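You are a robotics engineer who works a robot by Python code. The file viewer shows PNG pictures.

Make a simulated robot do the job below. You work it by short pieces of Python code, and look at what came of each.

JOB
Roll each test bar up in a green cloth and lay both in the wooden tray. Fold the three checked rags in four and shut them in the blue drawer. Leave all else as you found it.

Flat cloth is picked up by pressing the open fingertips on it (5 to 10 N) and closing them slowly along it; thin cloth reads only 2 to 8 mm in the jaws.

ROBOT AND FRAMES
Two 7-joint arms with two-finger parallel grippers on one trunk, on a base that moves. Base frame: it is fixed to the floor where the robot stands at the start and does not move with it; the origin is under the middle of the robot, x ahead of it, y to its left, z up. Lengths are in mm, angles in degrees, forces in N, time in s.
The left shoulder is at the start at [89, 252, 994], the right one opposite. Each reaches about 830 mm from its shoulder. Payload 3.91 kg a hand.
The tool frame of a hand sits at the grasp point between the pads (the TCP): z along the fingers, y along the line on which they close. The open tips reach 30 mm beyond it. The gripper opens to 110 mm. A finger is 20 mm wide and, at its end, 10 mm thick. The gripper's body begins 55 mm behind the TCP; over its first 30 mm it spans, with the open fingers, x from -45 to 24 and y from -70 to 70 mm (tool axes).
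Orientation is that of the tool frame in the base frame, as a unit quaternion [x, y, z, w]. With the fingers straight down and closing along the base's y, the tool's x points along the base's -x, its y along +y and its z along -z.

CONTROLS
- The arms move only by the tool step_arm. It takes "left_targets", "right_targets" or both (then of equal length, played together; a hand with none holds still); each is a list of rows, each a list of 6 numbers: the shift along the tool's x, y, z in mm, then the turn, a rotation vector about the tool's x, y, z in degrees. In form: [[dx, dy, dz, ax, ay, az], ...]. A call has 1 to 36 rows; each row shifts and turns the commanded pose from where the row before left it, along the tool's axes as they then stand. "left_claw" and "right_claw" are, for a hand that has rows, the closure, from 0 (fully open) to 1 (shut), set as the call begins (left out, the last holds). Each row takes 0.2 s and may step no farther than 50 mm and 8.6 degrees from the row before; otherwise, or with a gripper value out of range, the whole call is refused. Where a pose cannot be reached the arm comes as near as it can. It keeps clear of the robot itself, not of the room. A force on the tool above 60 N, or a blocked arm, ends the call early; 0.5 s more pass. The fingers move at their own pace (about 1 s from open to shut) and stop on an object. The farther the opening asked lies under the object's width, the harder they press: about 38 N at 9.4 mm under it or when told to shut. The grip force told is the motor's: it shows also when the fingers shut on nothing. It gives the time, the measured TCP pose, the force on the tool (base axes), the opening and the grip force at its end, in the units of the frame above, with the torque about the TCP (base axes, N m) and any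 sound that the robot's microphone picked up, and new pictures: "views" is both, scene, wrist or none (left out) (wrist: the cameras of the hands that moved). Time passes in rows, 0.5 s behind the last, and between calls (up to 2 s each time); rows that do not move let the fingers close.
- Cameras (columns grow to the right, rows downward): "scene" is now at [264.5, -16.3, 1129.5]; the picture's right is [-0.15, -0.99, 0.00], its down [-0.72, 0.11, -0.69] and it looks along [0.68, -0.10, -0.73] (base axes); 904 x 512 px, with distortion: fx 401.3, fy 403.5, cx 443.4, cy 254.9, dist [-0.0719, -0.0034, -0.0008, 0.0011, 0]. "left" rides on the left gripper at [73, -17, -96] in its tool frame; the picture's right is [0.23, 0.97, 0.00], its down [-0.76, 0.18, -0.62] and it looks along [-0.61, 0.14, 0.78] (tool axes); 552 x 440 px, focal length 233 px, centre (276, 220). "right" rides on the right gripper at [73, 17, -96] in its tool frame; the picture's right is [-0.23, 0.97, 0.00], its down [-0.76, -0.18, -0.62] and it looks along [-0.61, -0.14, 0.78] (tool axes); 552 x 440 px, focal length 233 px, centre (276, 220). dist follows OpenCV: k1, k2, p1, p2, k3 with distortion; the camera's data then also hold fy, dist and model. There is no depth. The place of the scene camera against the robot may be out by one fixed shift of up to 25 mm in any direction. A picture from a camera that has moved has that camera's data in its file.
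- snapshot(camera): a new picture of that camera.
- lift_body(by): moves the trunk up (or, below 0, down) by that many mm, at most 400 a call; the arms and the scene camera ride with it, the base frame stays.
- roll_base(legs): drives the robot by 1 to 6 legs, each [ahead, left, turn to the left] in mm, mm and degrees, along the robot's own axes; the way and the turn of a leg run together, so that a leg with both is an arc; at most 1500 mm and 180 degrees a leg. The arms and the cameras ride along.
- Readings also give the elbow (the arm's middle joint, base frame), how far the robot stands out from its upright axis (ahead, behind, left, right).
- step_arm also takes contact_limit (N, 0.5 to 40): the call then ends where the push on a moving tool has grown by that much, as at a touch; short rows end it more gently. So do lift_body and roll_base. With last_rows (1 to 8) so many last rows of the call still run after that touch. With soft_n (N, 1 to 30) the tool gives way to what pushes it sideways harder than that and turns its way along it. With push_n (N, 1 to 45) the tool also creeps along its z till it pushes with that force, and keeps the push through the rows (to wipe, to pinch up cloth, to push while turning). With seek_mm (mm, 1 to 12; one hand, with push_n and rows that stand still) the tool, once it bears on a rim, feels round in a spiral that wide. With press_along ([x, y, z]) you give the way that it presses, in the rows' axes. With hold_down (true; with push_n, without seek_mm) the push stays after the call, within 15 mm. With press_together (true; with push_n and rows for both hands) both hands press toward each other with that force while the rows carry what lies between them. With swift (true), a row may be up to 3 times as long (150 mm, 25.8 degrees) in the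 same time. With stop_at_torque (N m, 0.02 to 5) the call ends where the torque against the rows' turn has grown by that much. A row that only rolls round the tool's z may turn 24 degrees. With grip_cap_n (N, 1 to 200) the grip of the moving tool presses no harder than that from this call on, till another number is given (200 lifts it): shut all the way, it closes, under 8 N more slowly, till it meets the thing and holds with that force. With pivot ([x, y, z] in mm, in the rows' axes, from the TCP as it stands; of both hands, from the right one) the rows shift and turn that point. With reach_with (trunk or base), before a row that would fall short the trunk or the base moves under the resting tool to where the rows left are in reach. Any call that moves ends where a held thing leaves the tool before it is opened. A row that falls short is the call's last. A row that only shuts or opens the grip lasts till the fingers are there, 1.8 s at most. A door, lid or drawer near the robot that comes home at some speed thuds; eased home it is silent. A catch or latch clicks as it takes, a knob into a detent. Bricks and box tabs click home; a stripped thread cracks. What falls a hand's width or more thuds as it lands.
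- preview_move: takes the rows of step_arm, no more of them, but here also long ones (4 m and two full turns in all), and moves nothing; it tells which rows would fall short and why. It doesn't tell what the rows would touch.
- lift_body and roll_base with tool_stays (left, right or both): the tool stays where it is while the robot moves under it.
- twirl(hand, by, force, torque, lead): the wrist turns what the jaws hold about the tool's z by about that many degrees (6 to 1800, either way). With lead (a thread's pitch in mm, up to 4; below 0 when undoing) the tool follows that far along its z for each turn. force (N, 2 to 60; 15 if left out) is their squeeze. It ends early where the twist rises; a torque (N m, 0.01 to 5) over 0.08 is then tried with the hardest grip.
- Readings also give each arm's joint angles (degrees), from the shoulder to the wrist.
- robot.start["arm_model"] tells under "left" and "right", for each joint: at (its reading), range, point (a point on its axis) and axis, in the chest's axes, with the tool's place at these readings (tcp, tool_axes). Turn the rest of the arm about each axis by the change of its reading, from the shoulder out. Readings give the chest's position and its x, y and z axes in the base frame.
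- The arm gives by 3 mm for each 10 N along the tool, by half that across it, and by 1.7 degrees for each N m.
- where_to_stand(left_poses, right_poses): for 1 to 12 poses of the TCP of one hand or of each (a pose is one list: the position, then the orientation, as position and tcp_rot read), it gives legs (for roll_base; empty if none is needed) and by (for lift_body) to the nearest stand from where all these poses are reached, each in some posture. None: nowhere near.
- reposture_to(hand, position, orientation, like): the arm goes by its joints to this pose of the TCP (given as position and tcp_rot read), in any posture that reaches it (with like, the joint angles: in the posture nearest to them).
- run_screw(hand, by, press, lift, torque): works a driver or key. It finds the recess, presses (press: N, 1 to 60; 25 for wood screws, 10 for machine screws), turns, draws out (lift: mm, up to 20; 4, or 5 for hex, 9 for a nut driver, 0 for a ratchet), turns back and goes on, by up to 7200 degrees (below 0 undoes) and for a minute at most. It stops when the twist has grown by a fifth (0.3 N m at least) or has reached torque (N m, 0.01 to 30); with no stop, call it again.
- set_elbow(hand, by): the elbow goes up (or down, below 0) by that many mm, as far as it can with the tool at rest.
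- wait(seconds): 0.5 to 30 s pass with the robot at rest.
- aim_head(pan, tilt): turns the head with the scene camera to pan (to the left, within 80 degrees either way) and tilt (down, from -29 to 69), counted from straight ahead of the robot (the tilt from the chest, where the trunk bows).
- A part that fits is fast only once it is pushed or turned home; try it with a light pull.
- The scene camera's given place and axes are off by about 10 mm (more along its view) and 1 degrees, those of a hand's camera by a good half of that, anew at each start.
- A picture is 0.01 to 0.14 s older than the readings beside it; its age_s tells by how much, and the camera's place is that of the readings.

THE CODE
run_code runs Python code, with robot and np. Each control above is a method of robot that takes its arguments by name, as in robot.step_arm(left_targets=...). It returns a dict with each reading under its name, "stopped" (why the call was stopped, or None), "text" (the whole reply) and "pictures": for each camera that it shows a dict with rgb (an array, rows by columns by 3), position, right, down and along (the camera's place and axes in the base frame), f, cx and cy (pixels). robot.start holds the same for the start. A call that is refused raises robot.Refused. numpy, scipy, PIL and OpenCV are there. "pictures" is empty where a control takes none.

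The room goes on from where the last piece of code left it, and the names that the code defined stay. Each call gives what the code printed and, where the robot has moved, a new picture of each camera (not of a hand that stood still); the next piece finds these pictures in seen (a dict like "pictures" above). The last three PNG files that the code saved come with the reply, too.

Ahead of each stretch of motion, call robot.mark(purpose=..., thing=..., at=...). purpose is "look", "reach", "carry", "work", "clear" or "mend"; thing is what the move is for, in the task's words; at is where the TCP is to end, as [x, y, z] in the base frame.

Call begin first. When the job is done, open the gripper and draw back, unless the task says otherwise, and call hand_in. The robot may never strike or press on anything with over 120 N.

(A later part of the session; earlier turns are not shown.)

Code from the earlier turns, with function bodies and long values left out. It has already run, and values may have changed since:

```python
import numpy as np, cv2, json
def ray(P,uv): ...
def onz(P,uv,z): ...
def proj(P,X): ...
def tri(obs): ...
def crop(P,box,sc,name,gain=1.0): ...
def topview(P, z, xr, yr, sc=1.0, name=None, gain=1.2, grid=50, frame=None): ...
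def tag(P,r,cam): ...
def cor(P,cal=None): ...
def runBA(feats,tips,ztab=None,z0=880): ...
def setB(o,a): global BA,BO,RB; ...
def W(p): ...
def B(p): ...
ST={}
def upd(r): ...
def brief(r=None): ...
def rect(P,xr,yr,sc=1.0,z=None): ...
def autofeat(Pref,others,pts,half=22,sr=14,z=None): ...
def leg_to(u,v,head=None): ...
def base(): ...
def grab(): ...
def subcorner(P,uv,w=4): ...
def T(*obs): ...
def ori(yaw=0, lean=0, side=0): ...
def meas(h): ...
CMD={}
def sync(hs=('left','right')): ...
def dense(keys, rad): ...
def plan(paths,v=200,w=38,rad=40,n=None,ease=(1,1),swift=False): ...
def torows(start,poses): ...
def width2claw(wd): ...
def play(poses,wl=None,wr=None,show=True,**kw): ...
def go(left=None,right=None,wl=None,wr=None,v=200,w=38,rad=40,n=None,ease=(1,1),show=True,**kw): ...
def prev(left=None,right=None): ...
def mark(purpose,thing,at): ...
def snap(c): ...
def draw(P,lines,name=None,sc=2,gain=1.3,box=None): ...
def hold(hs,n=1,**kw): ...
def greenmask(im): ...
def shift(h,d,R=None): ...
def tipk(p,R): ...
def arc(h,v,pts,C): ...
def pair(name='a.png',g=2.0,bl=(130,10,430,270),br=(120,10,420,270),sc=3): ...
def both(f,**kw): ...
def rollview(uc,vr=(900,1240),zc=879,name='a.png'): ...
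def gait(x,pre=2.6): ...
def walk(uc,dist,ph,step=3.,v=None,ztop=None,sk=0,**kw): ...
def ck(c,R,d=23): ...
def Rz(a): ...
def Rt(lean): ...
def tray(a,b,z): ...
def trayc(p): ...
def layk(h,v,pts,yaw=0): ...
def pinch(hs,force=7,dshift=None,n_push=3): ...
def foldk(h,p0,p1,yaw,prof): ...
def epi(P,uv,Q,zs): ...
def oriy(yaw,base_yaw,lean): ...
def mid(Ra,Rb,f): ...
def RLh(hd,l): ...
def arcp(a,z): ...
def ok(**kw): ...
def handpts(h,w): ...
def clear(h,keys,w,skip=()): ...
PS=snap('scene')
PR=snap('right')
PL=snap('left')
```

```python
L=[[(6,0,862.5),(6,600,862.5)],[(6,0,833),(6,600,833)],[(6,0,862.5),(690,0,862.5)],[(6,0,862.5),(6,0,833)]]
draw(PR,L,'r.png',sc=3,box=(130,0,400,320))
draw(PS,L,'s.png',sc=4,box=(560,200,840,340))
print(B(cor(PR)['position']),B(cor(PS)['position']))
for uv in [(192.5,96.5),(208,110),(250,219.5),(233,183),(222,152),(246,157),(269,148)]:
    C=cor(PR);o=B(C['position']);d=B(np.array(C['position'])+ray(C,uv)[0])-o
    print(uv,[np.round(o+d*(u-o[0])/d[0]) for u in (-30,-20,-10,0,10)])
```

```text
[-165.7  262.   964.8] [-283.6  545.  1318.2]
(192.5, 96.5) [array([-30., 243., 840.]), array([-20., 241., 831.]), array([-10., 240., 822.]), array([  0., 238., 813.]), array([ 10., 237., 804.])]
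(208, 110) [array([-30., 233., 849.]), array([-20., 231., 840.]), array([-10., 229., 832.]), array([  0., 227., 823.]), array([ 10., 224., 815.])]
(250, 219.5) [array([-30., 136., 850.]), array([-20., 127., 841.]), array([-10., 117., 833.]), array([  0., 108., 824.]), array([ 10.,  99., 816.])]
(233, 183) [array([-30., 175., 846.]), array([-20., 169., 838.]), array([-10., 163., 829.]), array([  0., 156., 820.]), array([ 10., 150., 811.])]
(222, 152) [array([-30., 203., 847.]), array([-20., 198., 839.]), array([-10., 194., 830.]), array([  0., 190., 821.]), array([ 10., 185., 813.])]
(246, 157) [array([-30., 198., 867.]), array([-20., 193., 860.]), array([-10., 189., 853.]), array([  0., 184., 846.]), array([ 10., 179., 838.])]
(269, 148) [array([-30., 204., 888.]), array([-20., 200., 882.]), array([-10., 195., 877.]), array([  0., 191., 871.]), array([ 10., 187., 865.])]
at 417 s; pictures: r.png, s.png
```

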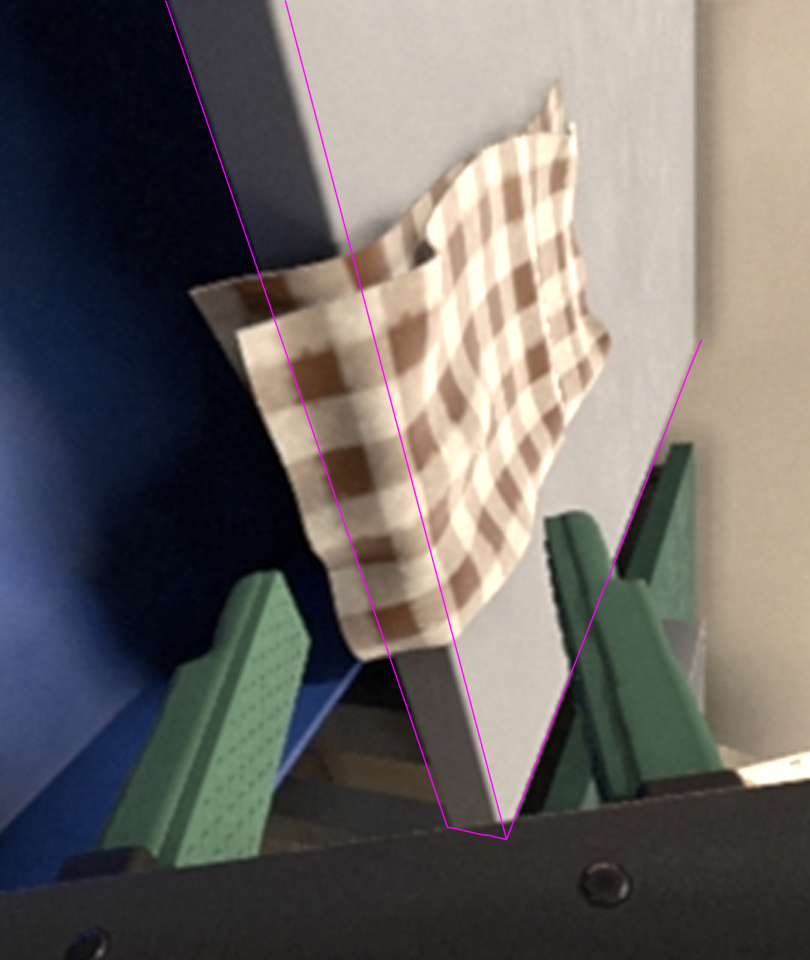

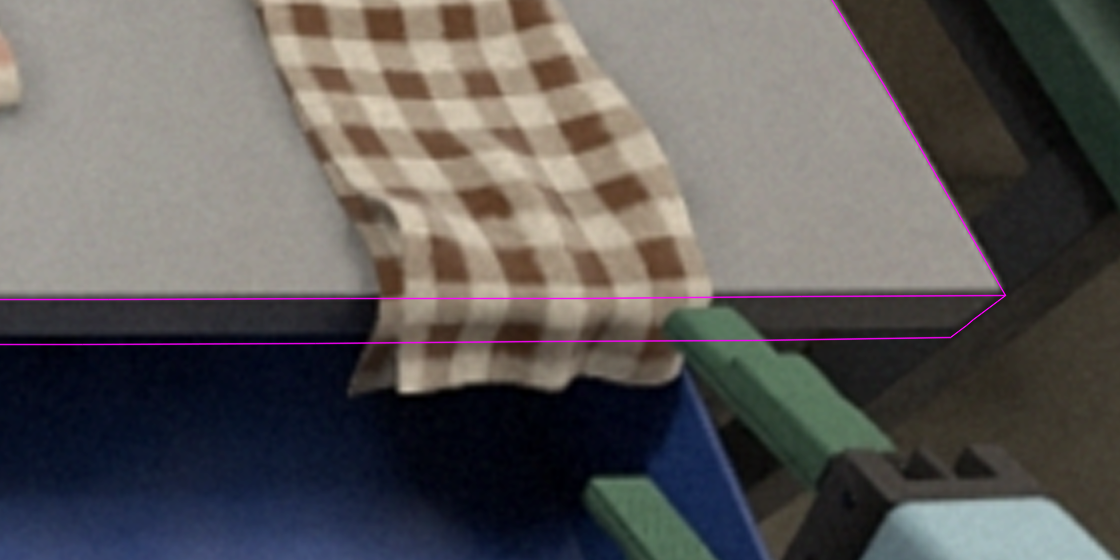

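```python
print([k for k in ST])
print('elbow',B(ST['right_elbow']) if 'right_elbow' in ST else None)
def lowtip(u,v,z,w,R):
    # TCP such that the lower finger's inner tip edge is at (u,v,z)
    y=R[:,1]*np.sign(R[2,1])
    return (np.array([u,v,z],float)-30*R[:,2]+y*w/2,R)
Rs=ori(-90,-72);wS=90;vS=180
K=[lowtip(-48,vS,826,wS,Rs),lowtip(-10,vS,809,wS,Rs),lowtip(26,vS,800,wS,Rs)]
K2=[lowtip(9,vS,814,wS,Rs),lowtip(-4,vS,828,wS,Rs),lowtip(-13,vS,843,wS,Rs),lowtip(-16,vS,858,wS,Rs)]
for p,R in K+K2: print(p)
print(ok(right=K+K2))
print(clear('right',K+K2,wS))
```

```text
['stopped', 'clock', 'left_position', 'left_tcp_rot', 'left_wrist_force', 'left_moment', 'left_gripper_width', 'left_gripper_force', 'left_joint angles', 'left_elbow', 'right_position', 'right_tcp_rot', 'right_wrist_force', 'right_moment', 'right_gripper_width', 'right_gripper_force', 'right_joint angles', 'right_elbow', 'trunk travel left (down, up)', 'robot x, y, heading', 'stands out', 'chest position', 'chest axes', 'head pan, tilt', "left joints allow a turn about the tool's z of", 'left_mean force', 'right_mean force', 'stopped in row 5 (left hand)', "right joints allow a turn about the tool's z of", 'stopped in row 7 (left hand)', 'right hand out of reach, approached as far as the arm can']
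elbow [-481.   -16.4 1057.9]
[-62.6 180.  878.1]
[-24.6 180.  861.1]
[ 11.4 180.  852.1]
[ -5.6 180.  866.1]
[-18.6 180.  880.1]
[-27.6 180.  895.1]
[-30.6 180.  910.1]
(True, 'every row is in reach')
{'front': 12, 'bench': 11, 'wl': 292, 'wr': 25, 'bar': 101}
at 417 s; pictures: scene
```

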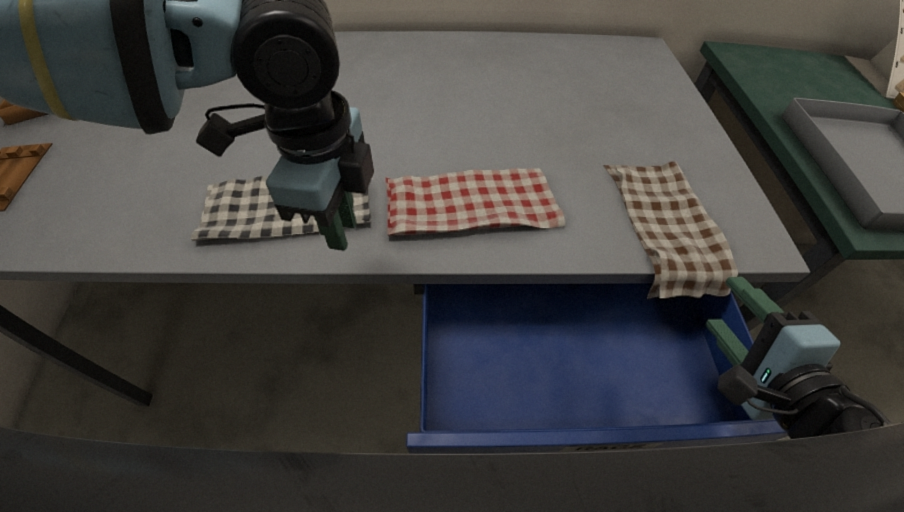

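```python
K=[lowtip(-42,vS,826,wS,Rs),lowtip(-12,vS,809,wS,Rs),lowtip(26,vS,800,wS,Rs)]
mark('reach','brown checked rag',K2[-1][0])
p1=plan({'right':K},90,30,20)['right']
c0=CMD['right'];CMD['right']=K[-1]
p2=plan({'right':K2},50,30,12)['right'];CMD['right']=c0
r=play({'right':p1+p2},wr=wS)
PR=snap('right');PS=snap('scene')
crop(PR,(100,0,450,330),3,'r.png',1.3)
crop(PS,(590,150,850,400),4,'s.png',1.3)
```

```text
t=421.1 stop=None
 left B=[ -6.8 648.  990.2] z=[  -0.    0. -100.] y=[ 98. -18.  -0.] F=[-0.6  0.5  0. ] w=21.8 g=0.0 q=[ 125.   30. -110.  108.   98.  -74.  -25.]
 right B=[-30.8 180.  910.2] z=[ 95.  -1. -32.] y=[32.  0. 95.] F=[ 2.5 -1.7  0.2] w=89.9 g=0.0 q=[ -7.  46.  -3. 132. -14. -38. 147.]
  err right [-0.1  0.   0.1] 0.9 rows 18
  TEXT ["right joints allow a turn about the tool's z of: [110.0, -360.0]"]
at 421 s; pictures: scene, right, r.png, s.png
```

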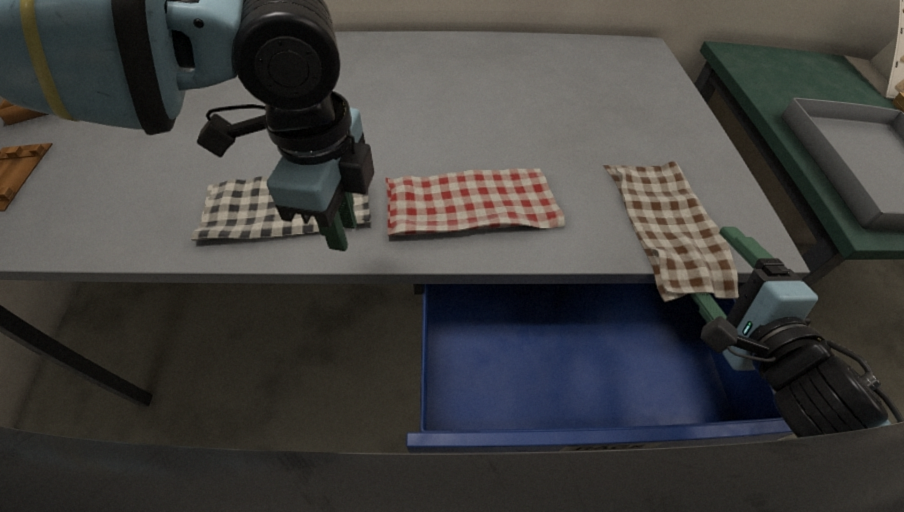

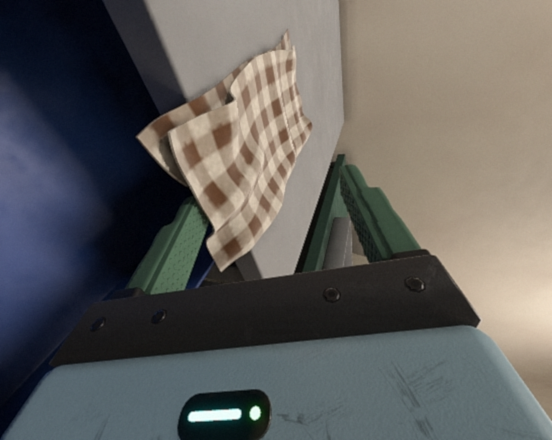

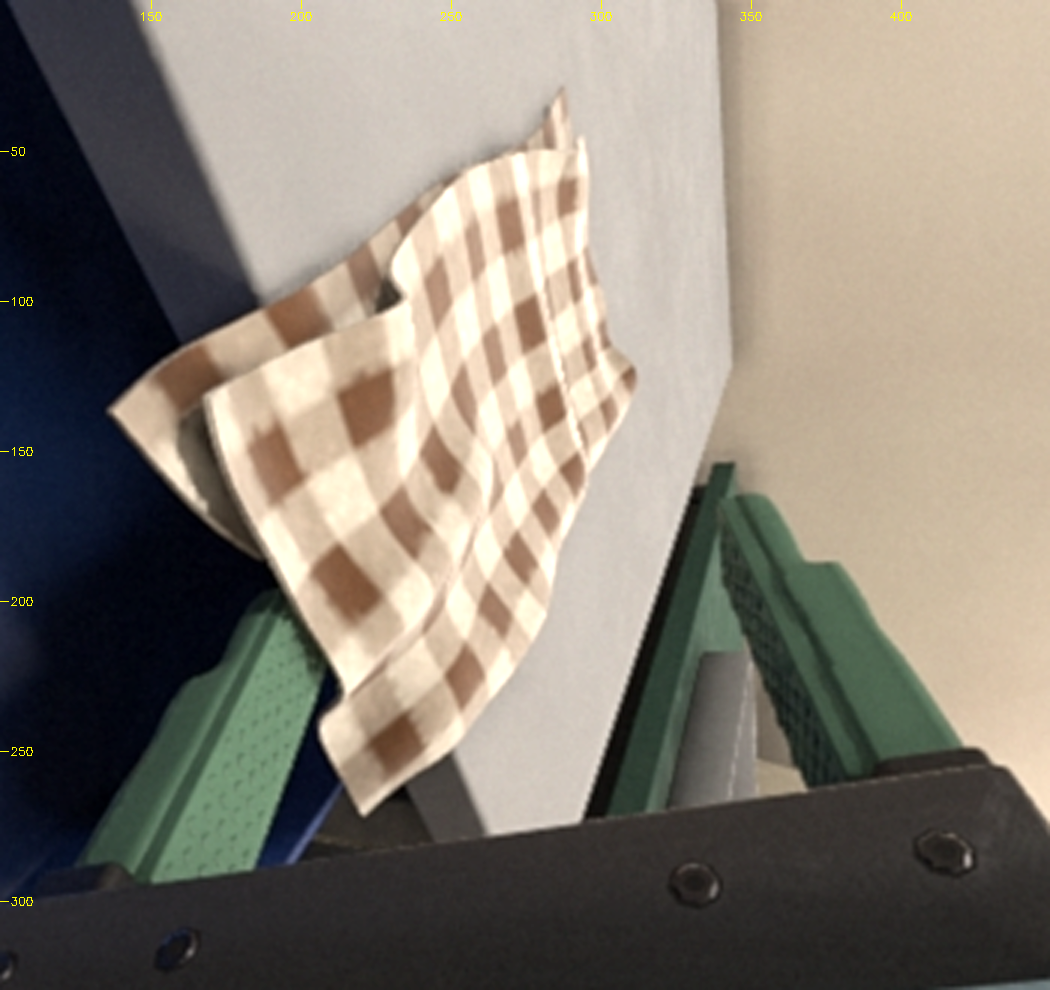

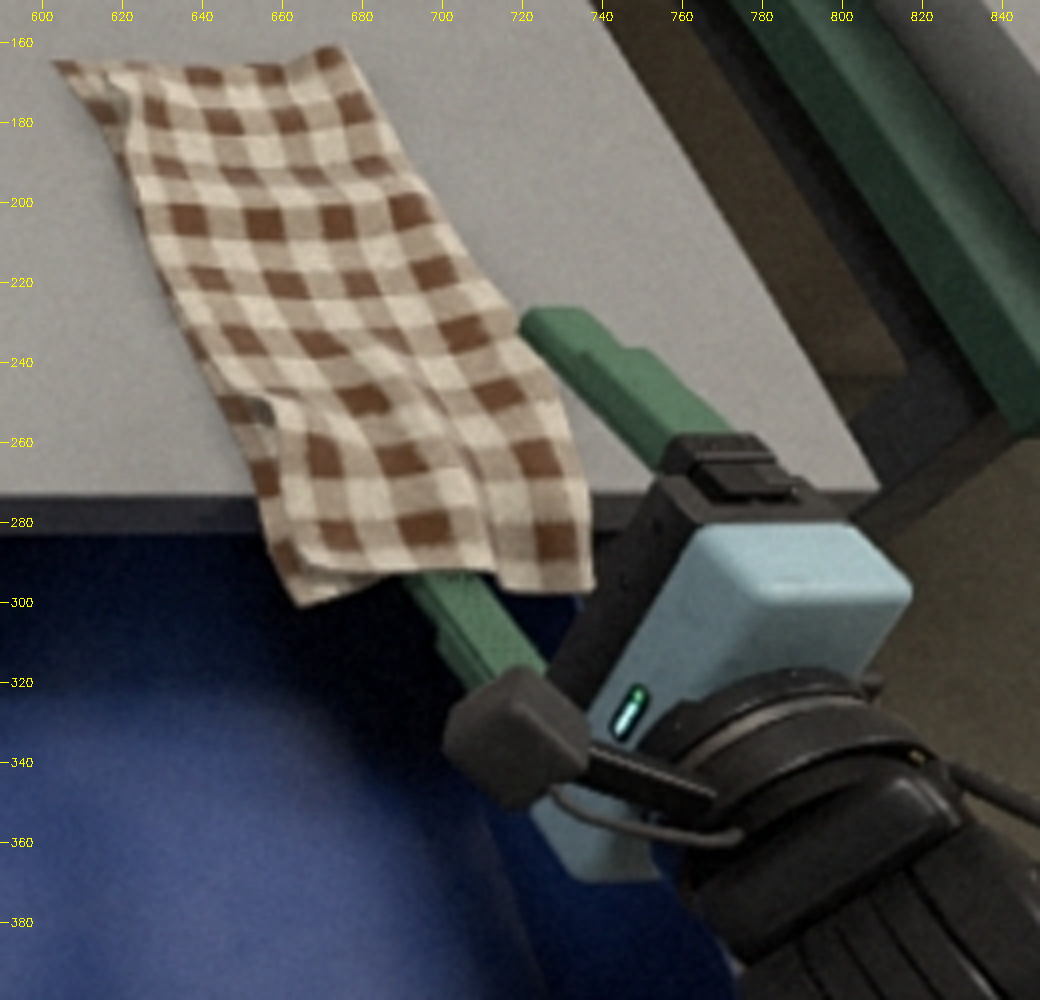

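```python
w2=50
k=lowtip(0,vS,857,w2,Rs);print(k[0],CMD['right'][0])
mark('reach','brown checked rag',k[0])
r=go(right=[k],wr=w2,n=3,ease=(0,0))
PR=snap('right');PS=snap('scene')
tipL=lowtip(0,vS,857,w2,Rs)[0]
def fing(h,w):
    p,R=meas(h);L=[]
    for s in(-1,1):
        L.append([p+R@np.array([x,s*w/2,z]) for x,z in((-10,0),(-10,30),(10,30),(10,0),(-10,0))])
    return L
draw(PR,fing('right',w2),'r.png',sc=3,box=(100,0,450,330))
crop(PS,(590,150,850,400),4,'s.png',1.3)
```

```text
[-20.8 180.  890. ] [-30.6 180.  910.1]
t=422.0 stop=None
 left B=[ -6.8 648.  990.2] z=[  -0.    0. -100.] y=[ 98. -18.  -0.] F=[-0.7  0.5 -0.1] w=21.8 g=0.0 q=[ 125.   30. -110.  108.   98.  -74.  -25.]
 right B=[-20.7 180.2 889.8] z=[ 95.  -1. -32.] y=[32.  0. 95.] F=[ 2.4 -1.4  0.2] w=50.0 g=0.0 q=[ -4.  44.  -5. 128. -16. -35. 146.]
  err right [ 0.2  0.2 -0.2] 0.9 rows 3
  TEXT ["right joints allow a turn about the tool's z of: [110.0, -360.0]"]
at 422 s; pictures: scene, right, r.png, s.png
```

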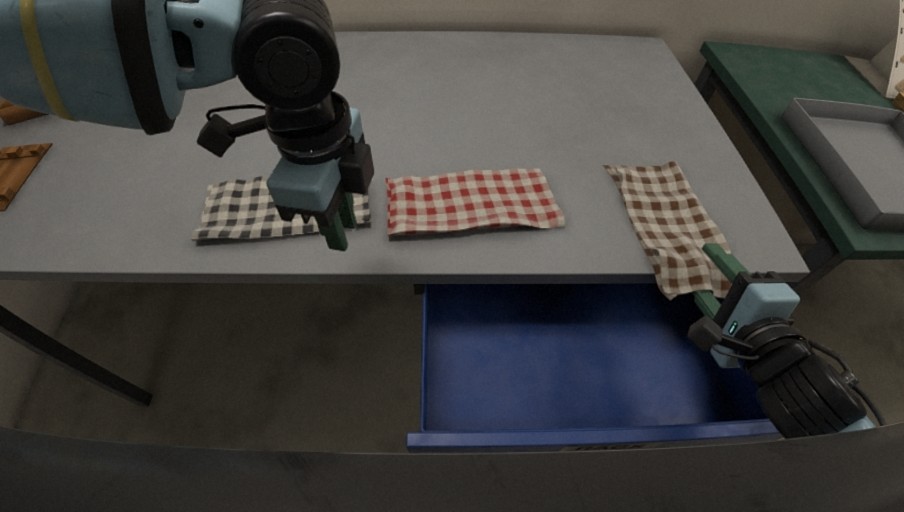

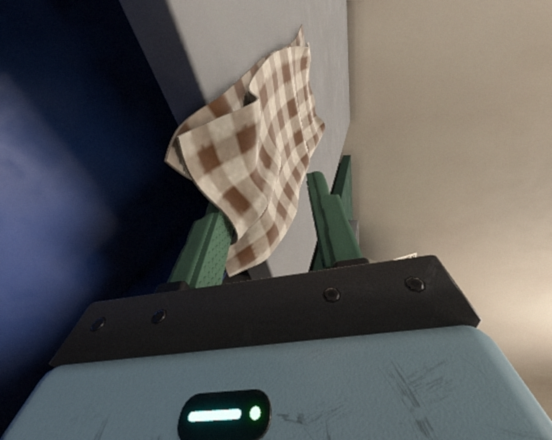

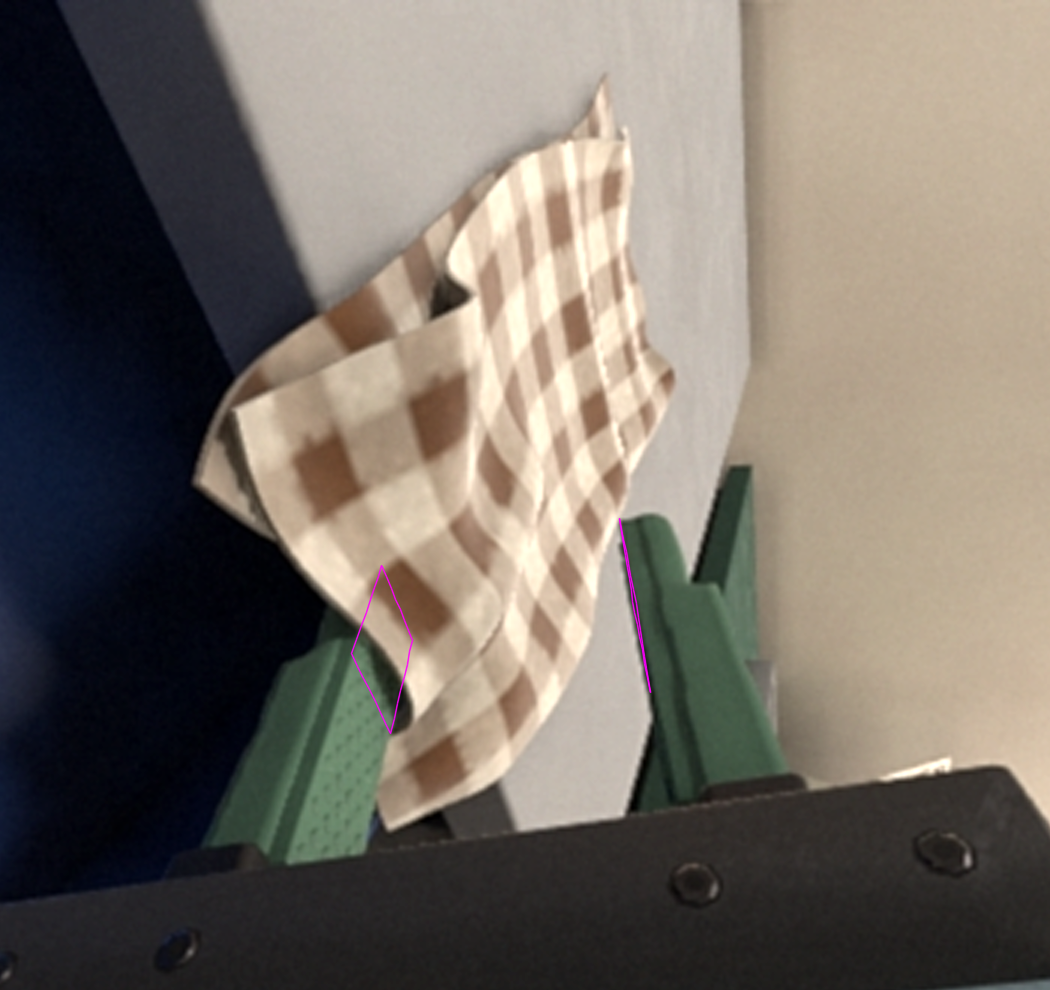

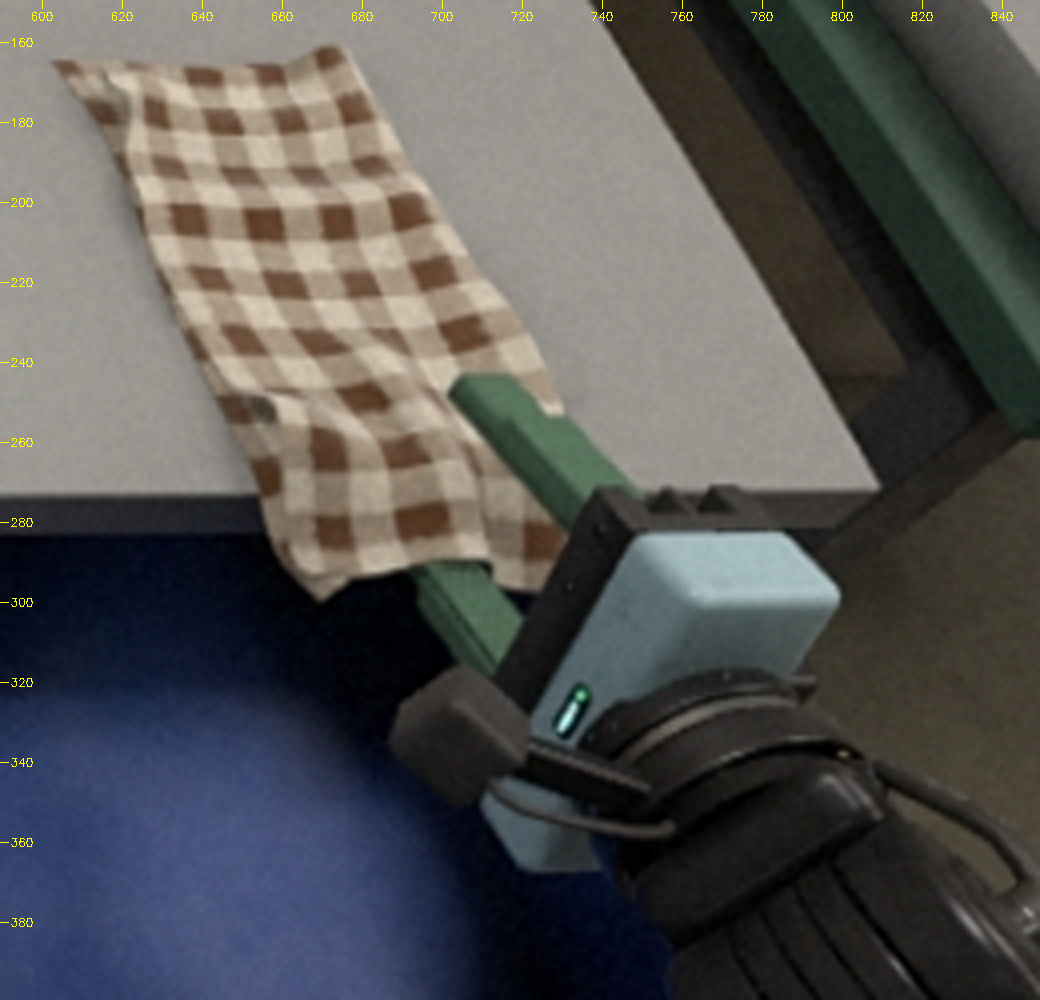

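```python
ims=[snap('right')['rgb'].astype(float) for _ in range(4)]
A=np.mean(ims,0)
A=(255*(A/255)**0.7).astype(np.uint8)
crop(A,(155,130,265,280),7,'r.png',1.0)
ims=[snap('scene')['rgb'].astype(float) for _ in range(4)]
A=np.mean(ims,0);A=(255*(A/255)**0.6).astype(np.uint8)
crop(A,(645,260,745,320),10,'s.png',1.0)
```

```text
at 422 s; pictures: r.png, s.png
```

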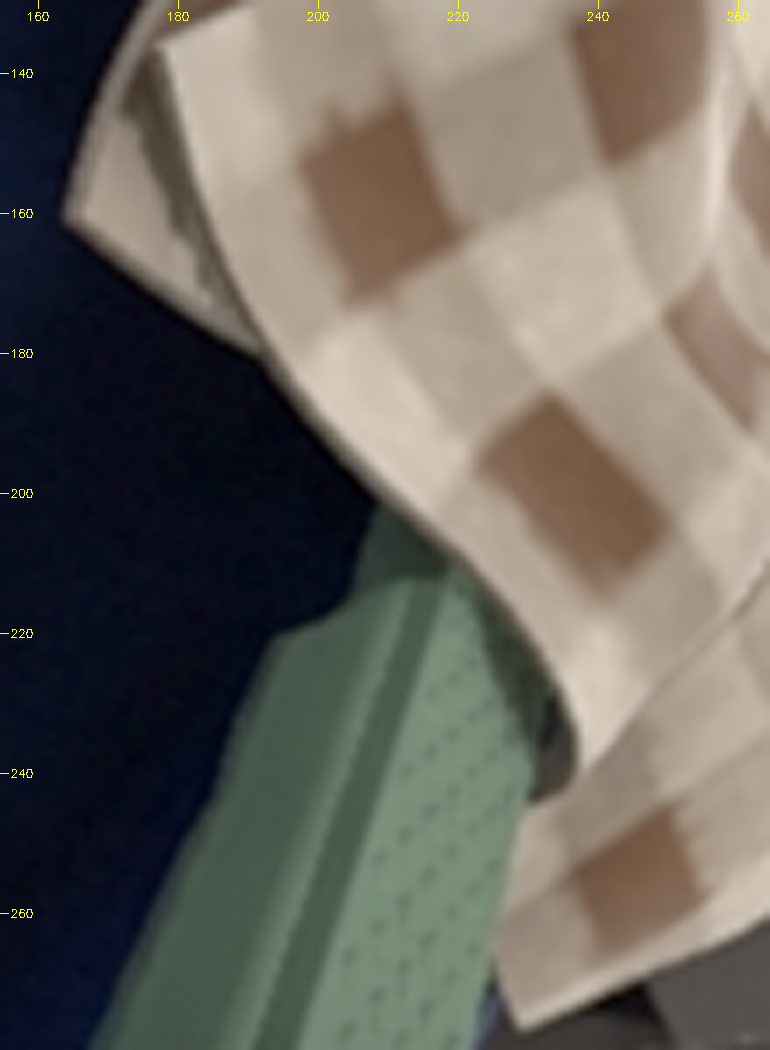

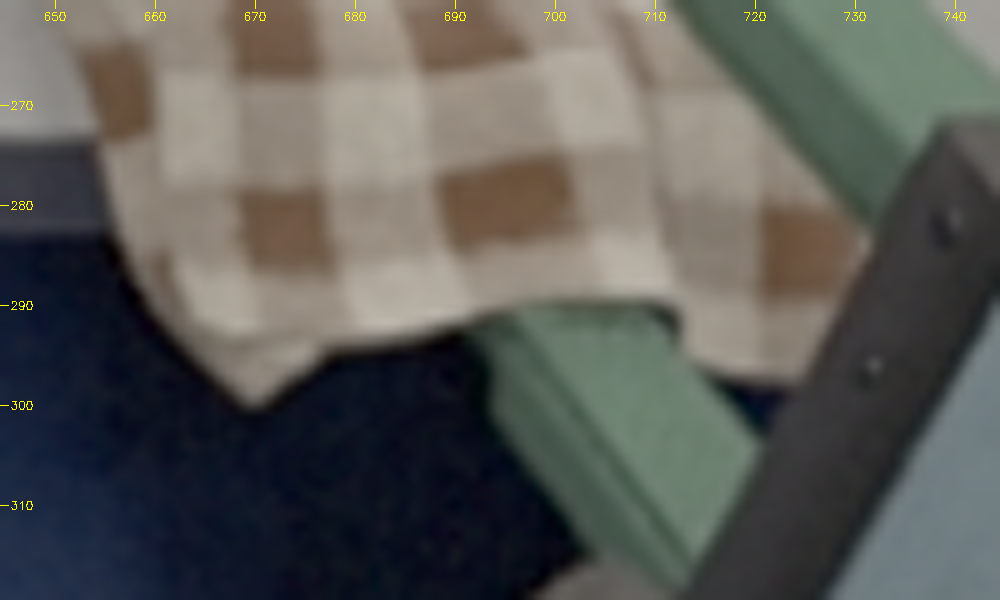

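```python
Rs2=ori(-90,-62);wS=86
K=[lowtip(-5,vS,826,wS,ori(-90,-67)),lowtip(16,vS,810,wS,Rs2)]
print(ok(right=K),clear('right',K,wS))
mark('mend','brown checked rag',K[-1][0])
r=go(right=K,wr=wS,v=70,w=20,rad=12)
PR=snap('right');PS=snap('scene')
draw(PR,fing('right',wS)+L,'r.png',sc=3,box=(100,0,450,330))
crop(PS,(625,240,755,320),8,'s.png',1.3)
```

```text
(True, 'every row is in reach') {'front': 43, 'bench': 10, 'wl': 296, 'wr': 25, 'bar': 125}
t=423.3 stop=None
 left B=[ -6.8 648.  990.1] z=[  -0.    0. -100.] y=[ 98. -18.  -0.] F=[-0.7  0.5 -0.1] w=21.8 g=0.0 q=[ 125.   30. -110.  108.   98.  -74.  -25.]
 right B=[  8.8 179.9 861.1] z=[ 88.  -1. -48.] y=[48. -0. 88.] F=[ 1.9 -1.3  0.5] w=85.8 g=0.2 q=[  7.  49. -14. 122.  -4. -43. 143.]
  err right [-0.9 -0.1 -1. ] 0.6 rows 5
  TEXT ["right joints allow a turn about the tool's z of: [100.0, -360.0]"]
at 423 s; pictures: scene, right, r.png, s.png
```

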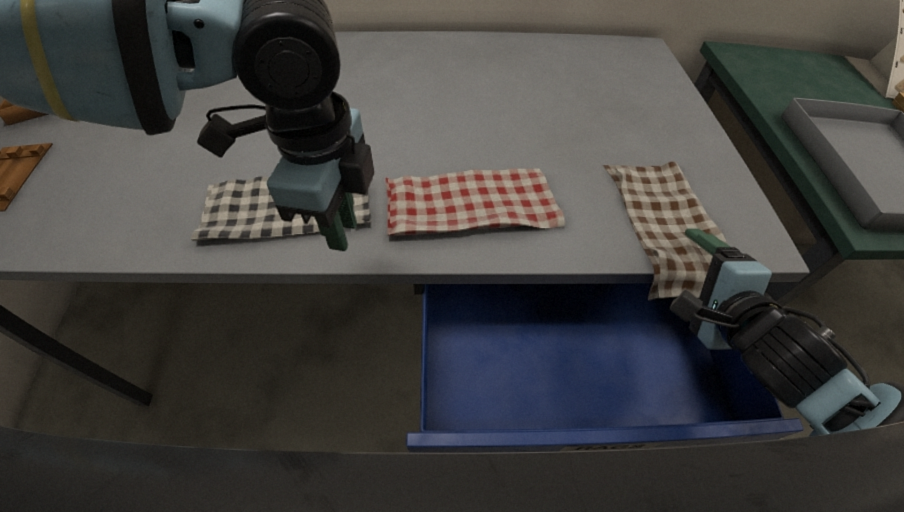

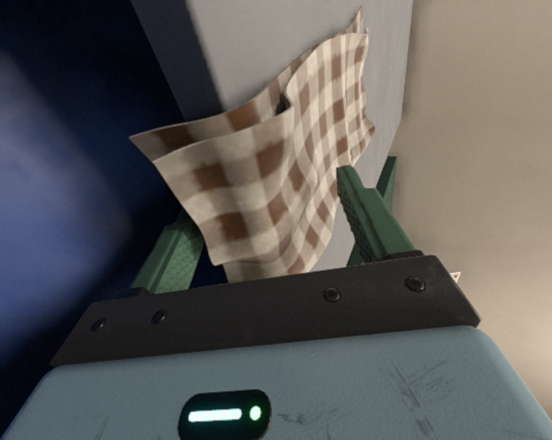

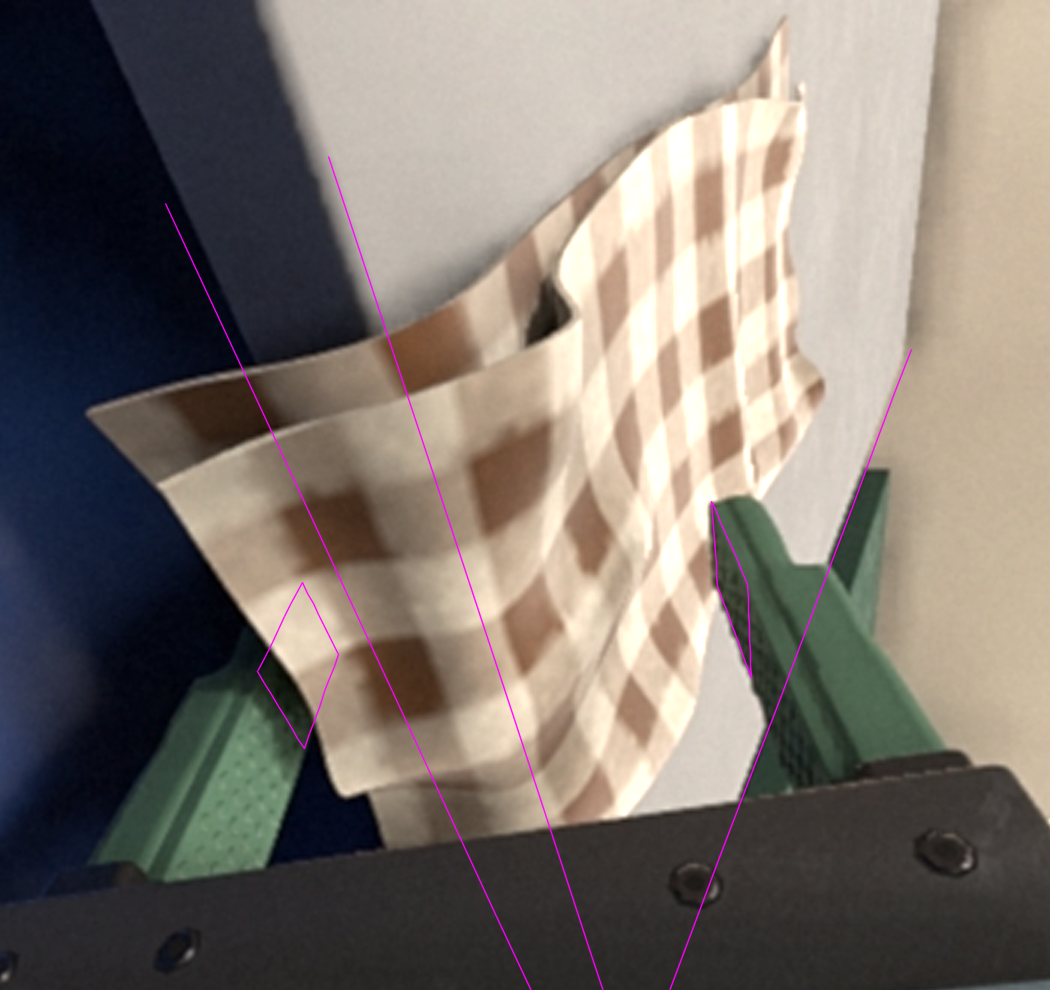

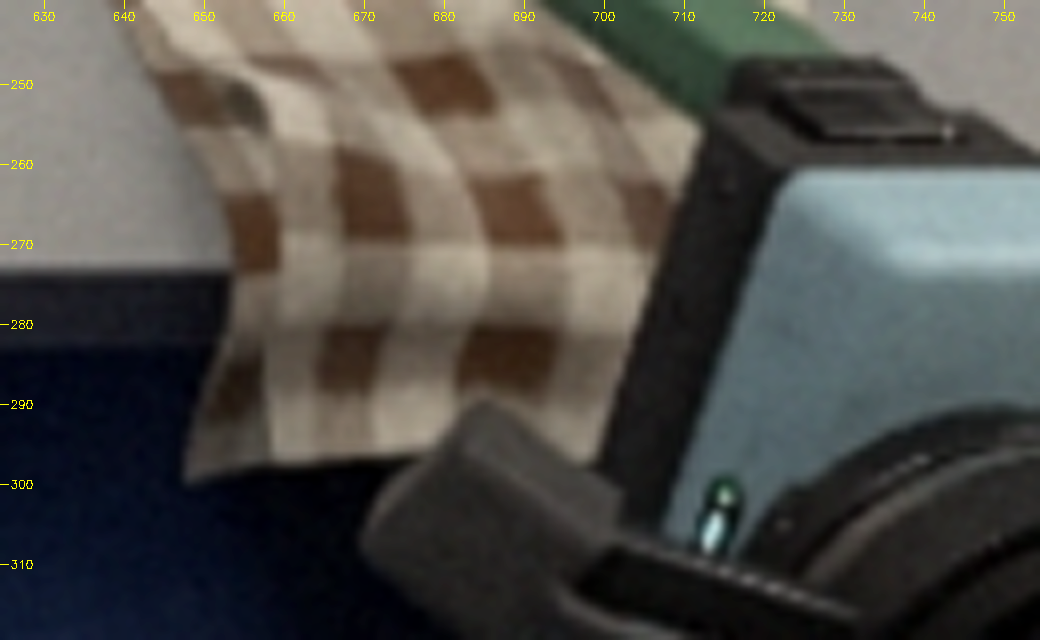

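```python
for n,a,b in [('low corner',(647.5,300),(129,137)),('top corner',(659,297.5),(153,161)),('mid end',(699,297),(213,265)),('check2',(688,285),(233,225)),('check1',(668,285),(210,176)),('c3',(689,266),(277,207))]:
    print(n,T((PS,a),(PR,b)))
C=cor(PR);o=B(C['position']);print(o)
for uv in [(129,137),(153,161),(190,217),(200,230),(213,265),(221,100),(182,113)]:
    d=B(np.array(C['position'])+ray(C,uv)[0])-o
    print(uv,[np.round(o+d*(u-o[0])/d[0]) for u in (-25,-20,-15,-10,-5,0,5)])
```

```text
low corner (array([ -4.7, 235.2, 807.9]), [array([0.1, 0.4]), array([ 1.1, -0.6])])
top corner (array([ -8.1, 224.9, 821.7]), [array([0. , 0.2]), array([ 0.7, -0.4])])
mid end (array([-33.7, 198.7, 868.4]), [array([-0. ,  0.1]), array([ 0.5, -0.2])])
check2 (array([-11.4, 199.7, 860.7]), [array([1.6, 0.7]), array([-0.3, -5.1])])
check1 (array([ 11.1, 206.5, 827.8]), [array([ 0.8, -0.9]), array([-3.3, -0.9])])
c3 (array([ 19. , 187.4, 862.5]), [array([2.1, 0.4]), array([-1.2, -4.8])])
[-64.3 257.  926.7]
(129, 137) [array([-25., 242., 847.]), array([-20., 241., 837.]), array([-15., 239., 827.]), array([-10., 237., 817.]), array([ -5., 235., 807.]), array([  0., 233., 797.]), array([  5., 231., 787.])]
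(153, 161) [array([-25., 234., 853.]), array([-20., 232., 843.]), array([-15., 229., 834.]), array([-10., 226., 825.]), array([ -5., 223., 815.]), array([  0., 220., 806.]), array([  5., 217., 796.])]
(190, 217) [array([-25., 211., 855.]), array([-20., 206., 846.]), array([-15., 200., 837.]), array([-10., 194., 828.]), array([ -5., 188., 819.]), array([  0., 182., 810.]), array([  5., 177., 801.])]
(200, 230) [array([-25., 205., 857.]), array([-20., 199., 848.]), array([-15., 192., 839.]), array([-10., 185., 830.]), array([ -5., 179., 821.]), array([  0., 172., 812.]), array([  5., 166., 803.])]
(213, 265) [array([-25., 182., 851.]), array([-20., 172., 842.]), array([-15., 163., 832.]), array([-10., 153., 822.]), array([ -5., 143., 813.]), array([  0., 134., 803.]), array([  5., 124., 794.])]
(221, 100) [array([-25., 249., 890.]), array([-20., 248., 885.]), array([-15., 247., 880.]), array([-10., 246., 876.]), array([ -5., 245., 871.]), array([  0., 244., 866.]), array([  5., 243., 862.])]
(182, 113) [array([-25., 248., 876.]), array([-20., 246., 870.]), array([-15., 245., 864.]), array([-10., 244., 857.]), array([ -5., 243., 851.]), array([  0., 241., 845.]), array([  5., 240., 838.])]
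at 423 s; pictures: none, as the robot has not moved
```

```python
K2=[lowtip(u,vS,z,wS,Rs2) for u,z in((15.5,814.5),(8,818),(1,823),(-4,830),(-7,840),(-7.5,852))]
print(ok(right=K2),clear('right',K2,wS))
mark('reach','brown checked rag',K2[-1][0])
r=go(right=K2,v=40,rad=3)
PR=snap('right');PS=snap('scene')
draw(PR,fing('right',wS),'r.png',sc=4,box=(110,60,330,300))
crop(PS,(625,240,755,320),8,'s.png',1.3)
```

```text
(True, 'every row is in reach') {'front': 58, 'bench': 10, 'wl': 297, 'wr': 26, 'bar': 136}
t=425.6 stop=None
 left B=[ -6.8 648.  990.3] z=[  -0.    0. -100.] y=[ 98. -18.  -0.] F=[-0.6  0.4  0. ] w=21.8 g=0.1 q=[ 125.   30. -110.  108.   98.  -74.  -25.]
 right B=[-14.  180.1 903.4] z=[ 88.  -1. -47.] y=[47. -0. 88.] F=[ 1.9 -1.3  0.2] w=85.8 g=0.1 q=[  3.  55. -10. 131.  -1. -48. 146.]
  err right [-0.2  0.1 -0.7] 0.5 rows 9
  TEXT ["right joints allow a turn about the tool's z of: [100.0, -360.0]"]
at 426 s; pictures: scene, right, r.png, s.png
```

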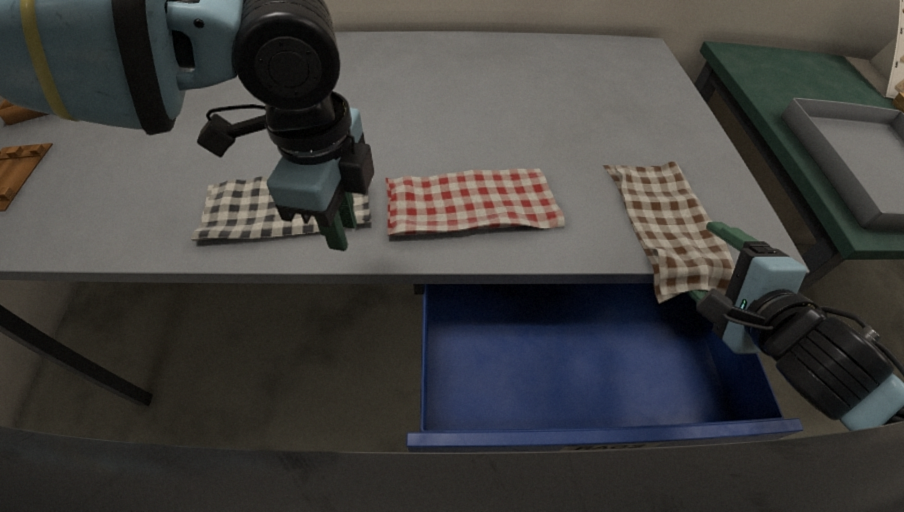

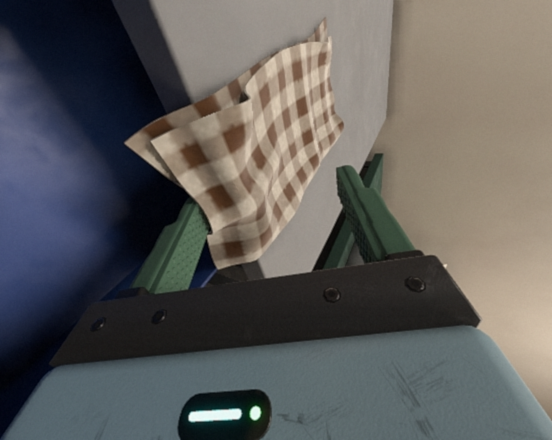

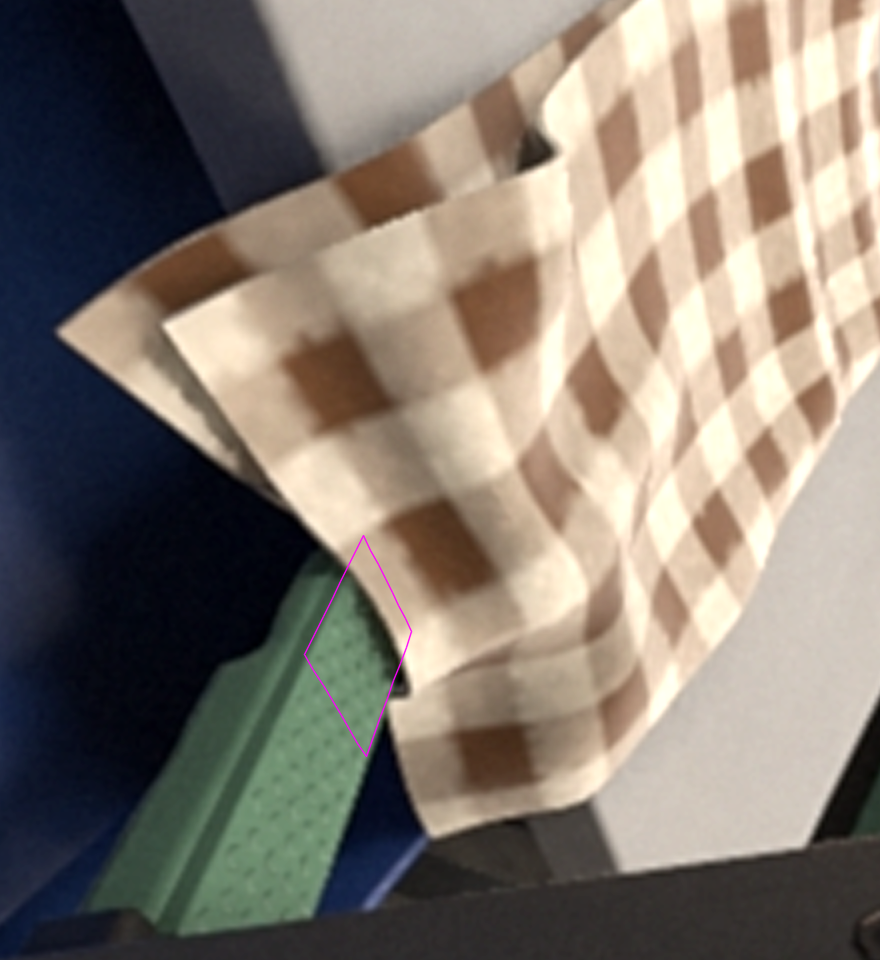

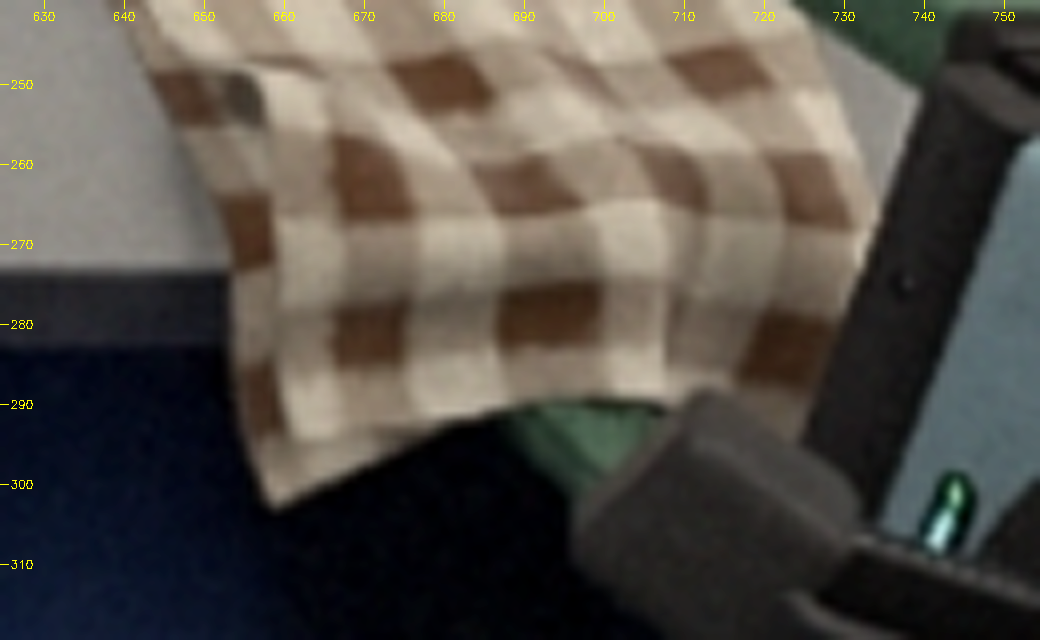

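```python
k=lowtip(-10,vS,868,2,Rs2);print(k[0])
mark('reach','brown checked rag',k[0])
ps=plan({'right':[k]},n=4,ease=(0,0))['right']+[k]*3
r=play({'right':ps},wr=0)
PR=snap('right');PS=snap('scene')
draw(PR,fing('right',3),'r.png',sc=4,box=(140,60,360,300))
crop(PS,(625,220,775,320),7,'s.png',1.3)
```

```text
[-36. 180. 883.]
t=427.1 stop=None
 left B=[ -6.8 648.  990.2] z=[  -0.    0. -100.] y=[ 98. -18.  -0.] F=[-0.5  0.4  0. ] w=21.8 g=0.0 q=[ 125.   30. -110.  108.   98.  -74.  -25.]
 right B=[-36.2 179.9 883. ] z=[ 88.  -1. -48.] y=[48. -0. 88.] F=[ 2.1 -1.3  0.1] w=2.2 g=38.3 q=[ -4.  53.  -8. 132.  -5. -45. 147.]
  err right [-0.2 -0.1  0. ] 0.8 rows 7
  TEXT ["right joints allow a turn about the tool's z of: [100.0, -360.0]"]
at 427 s; pictures: scene, right, r.png, s.png
```

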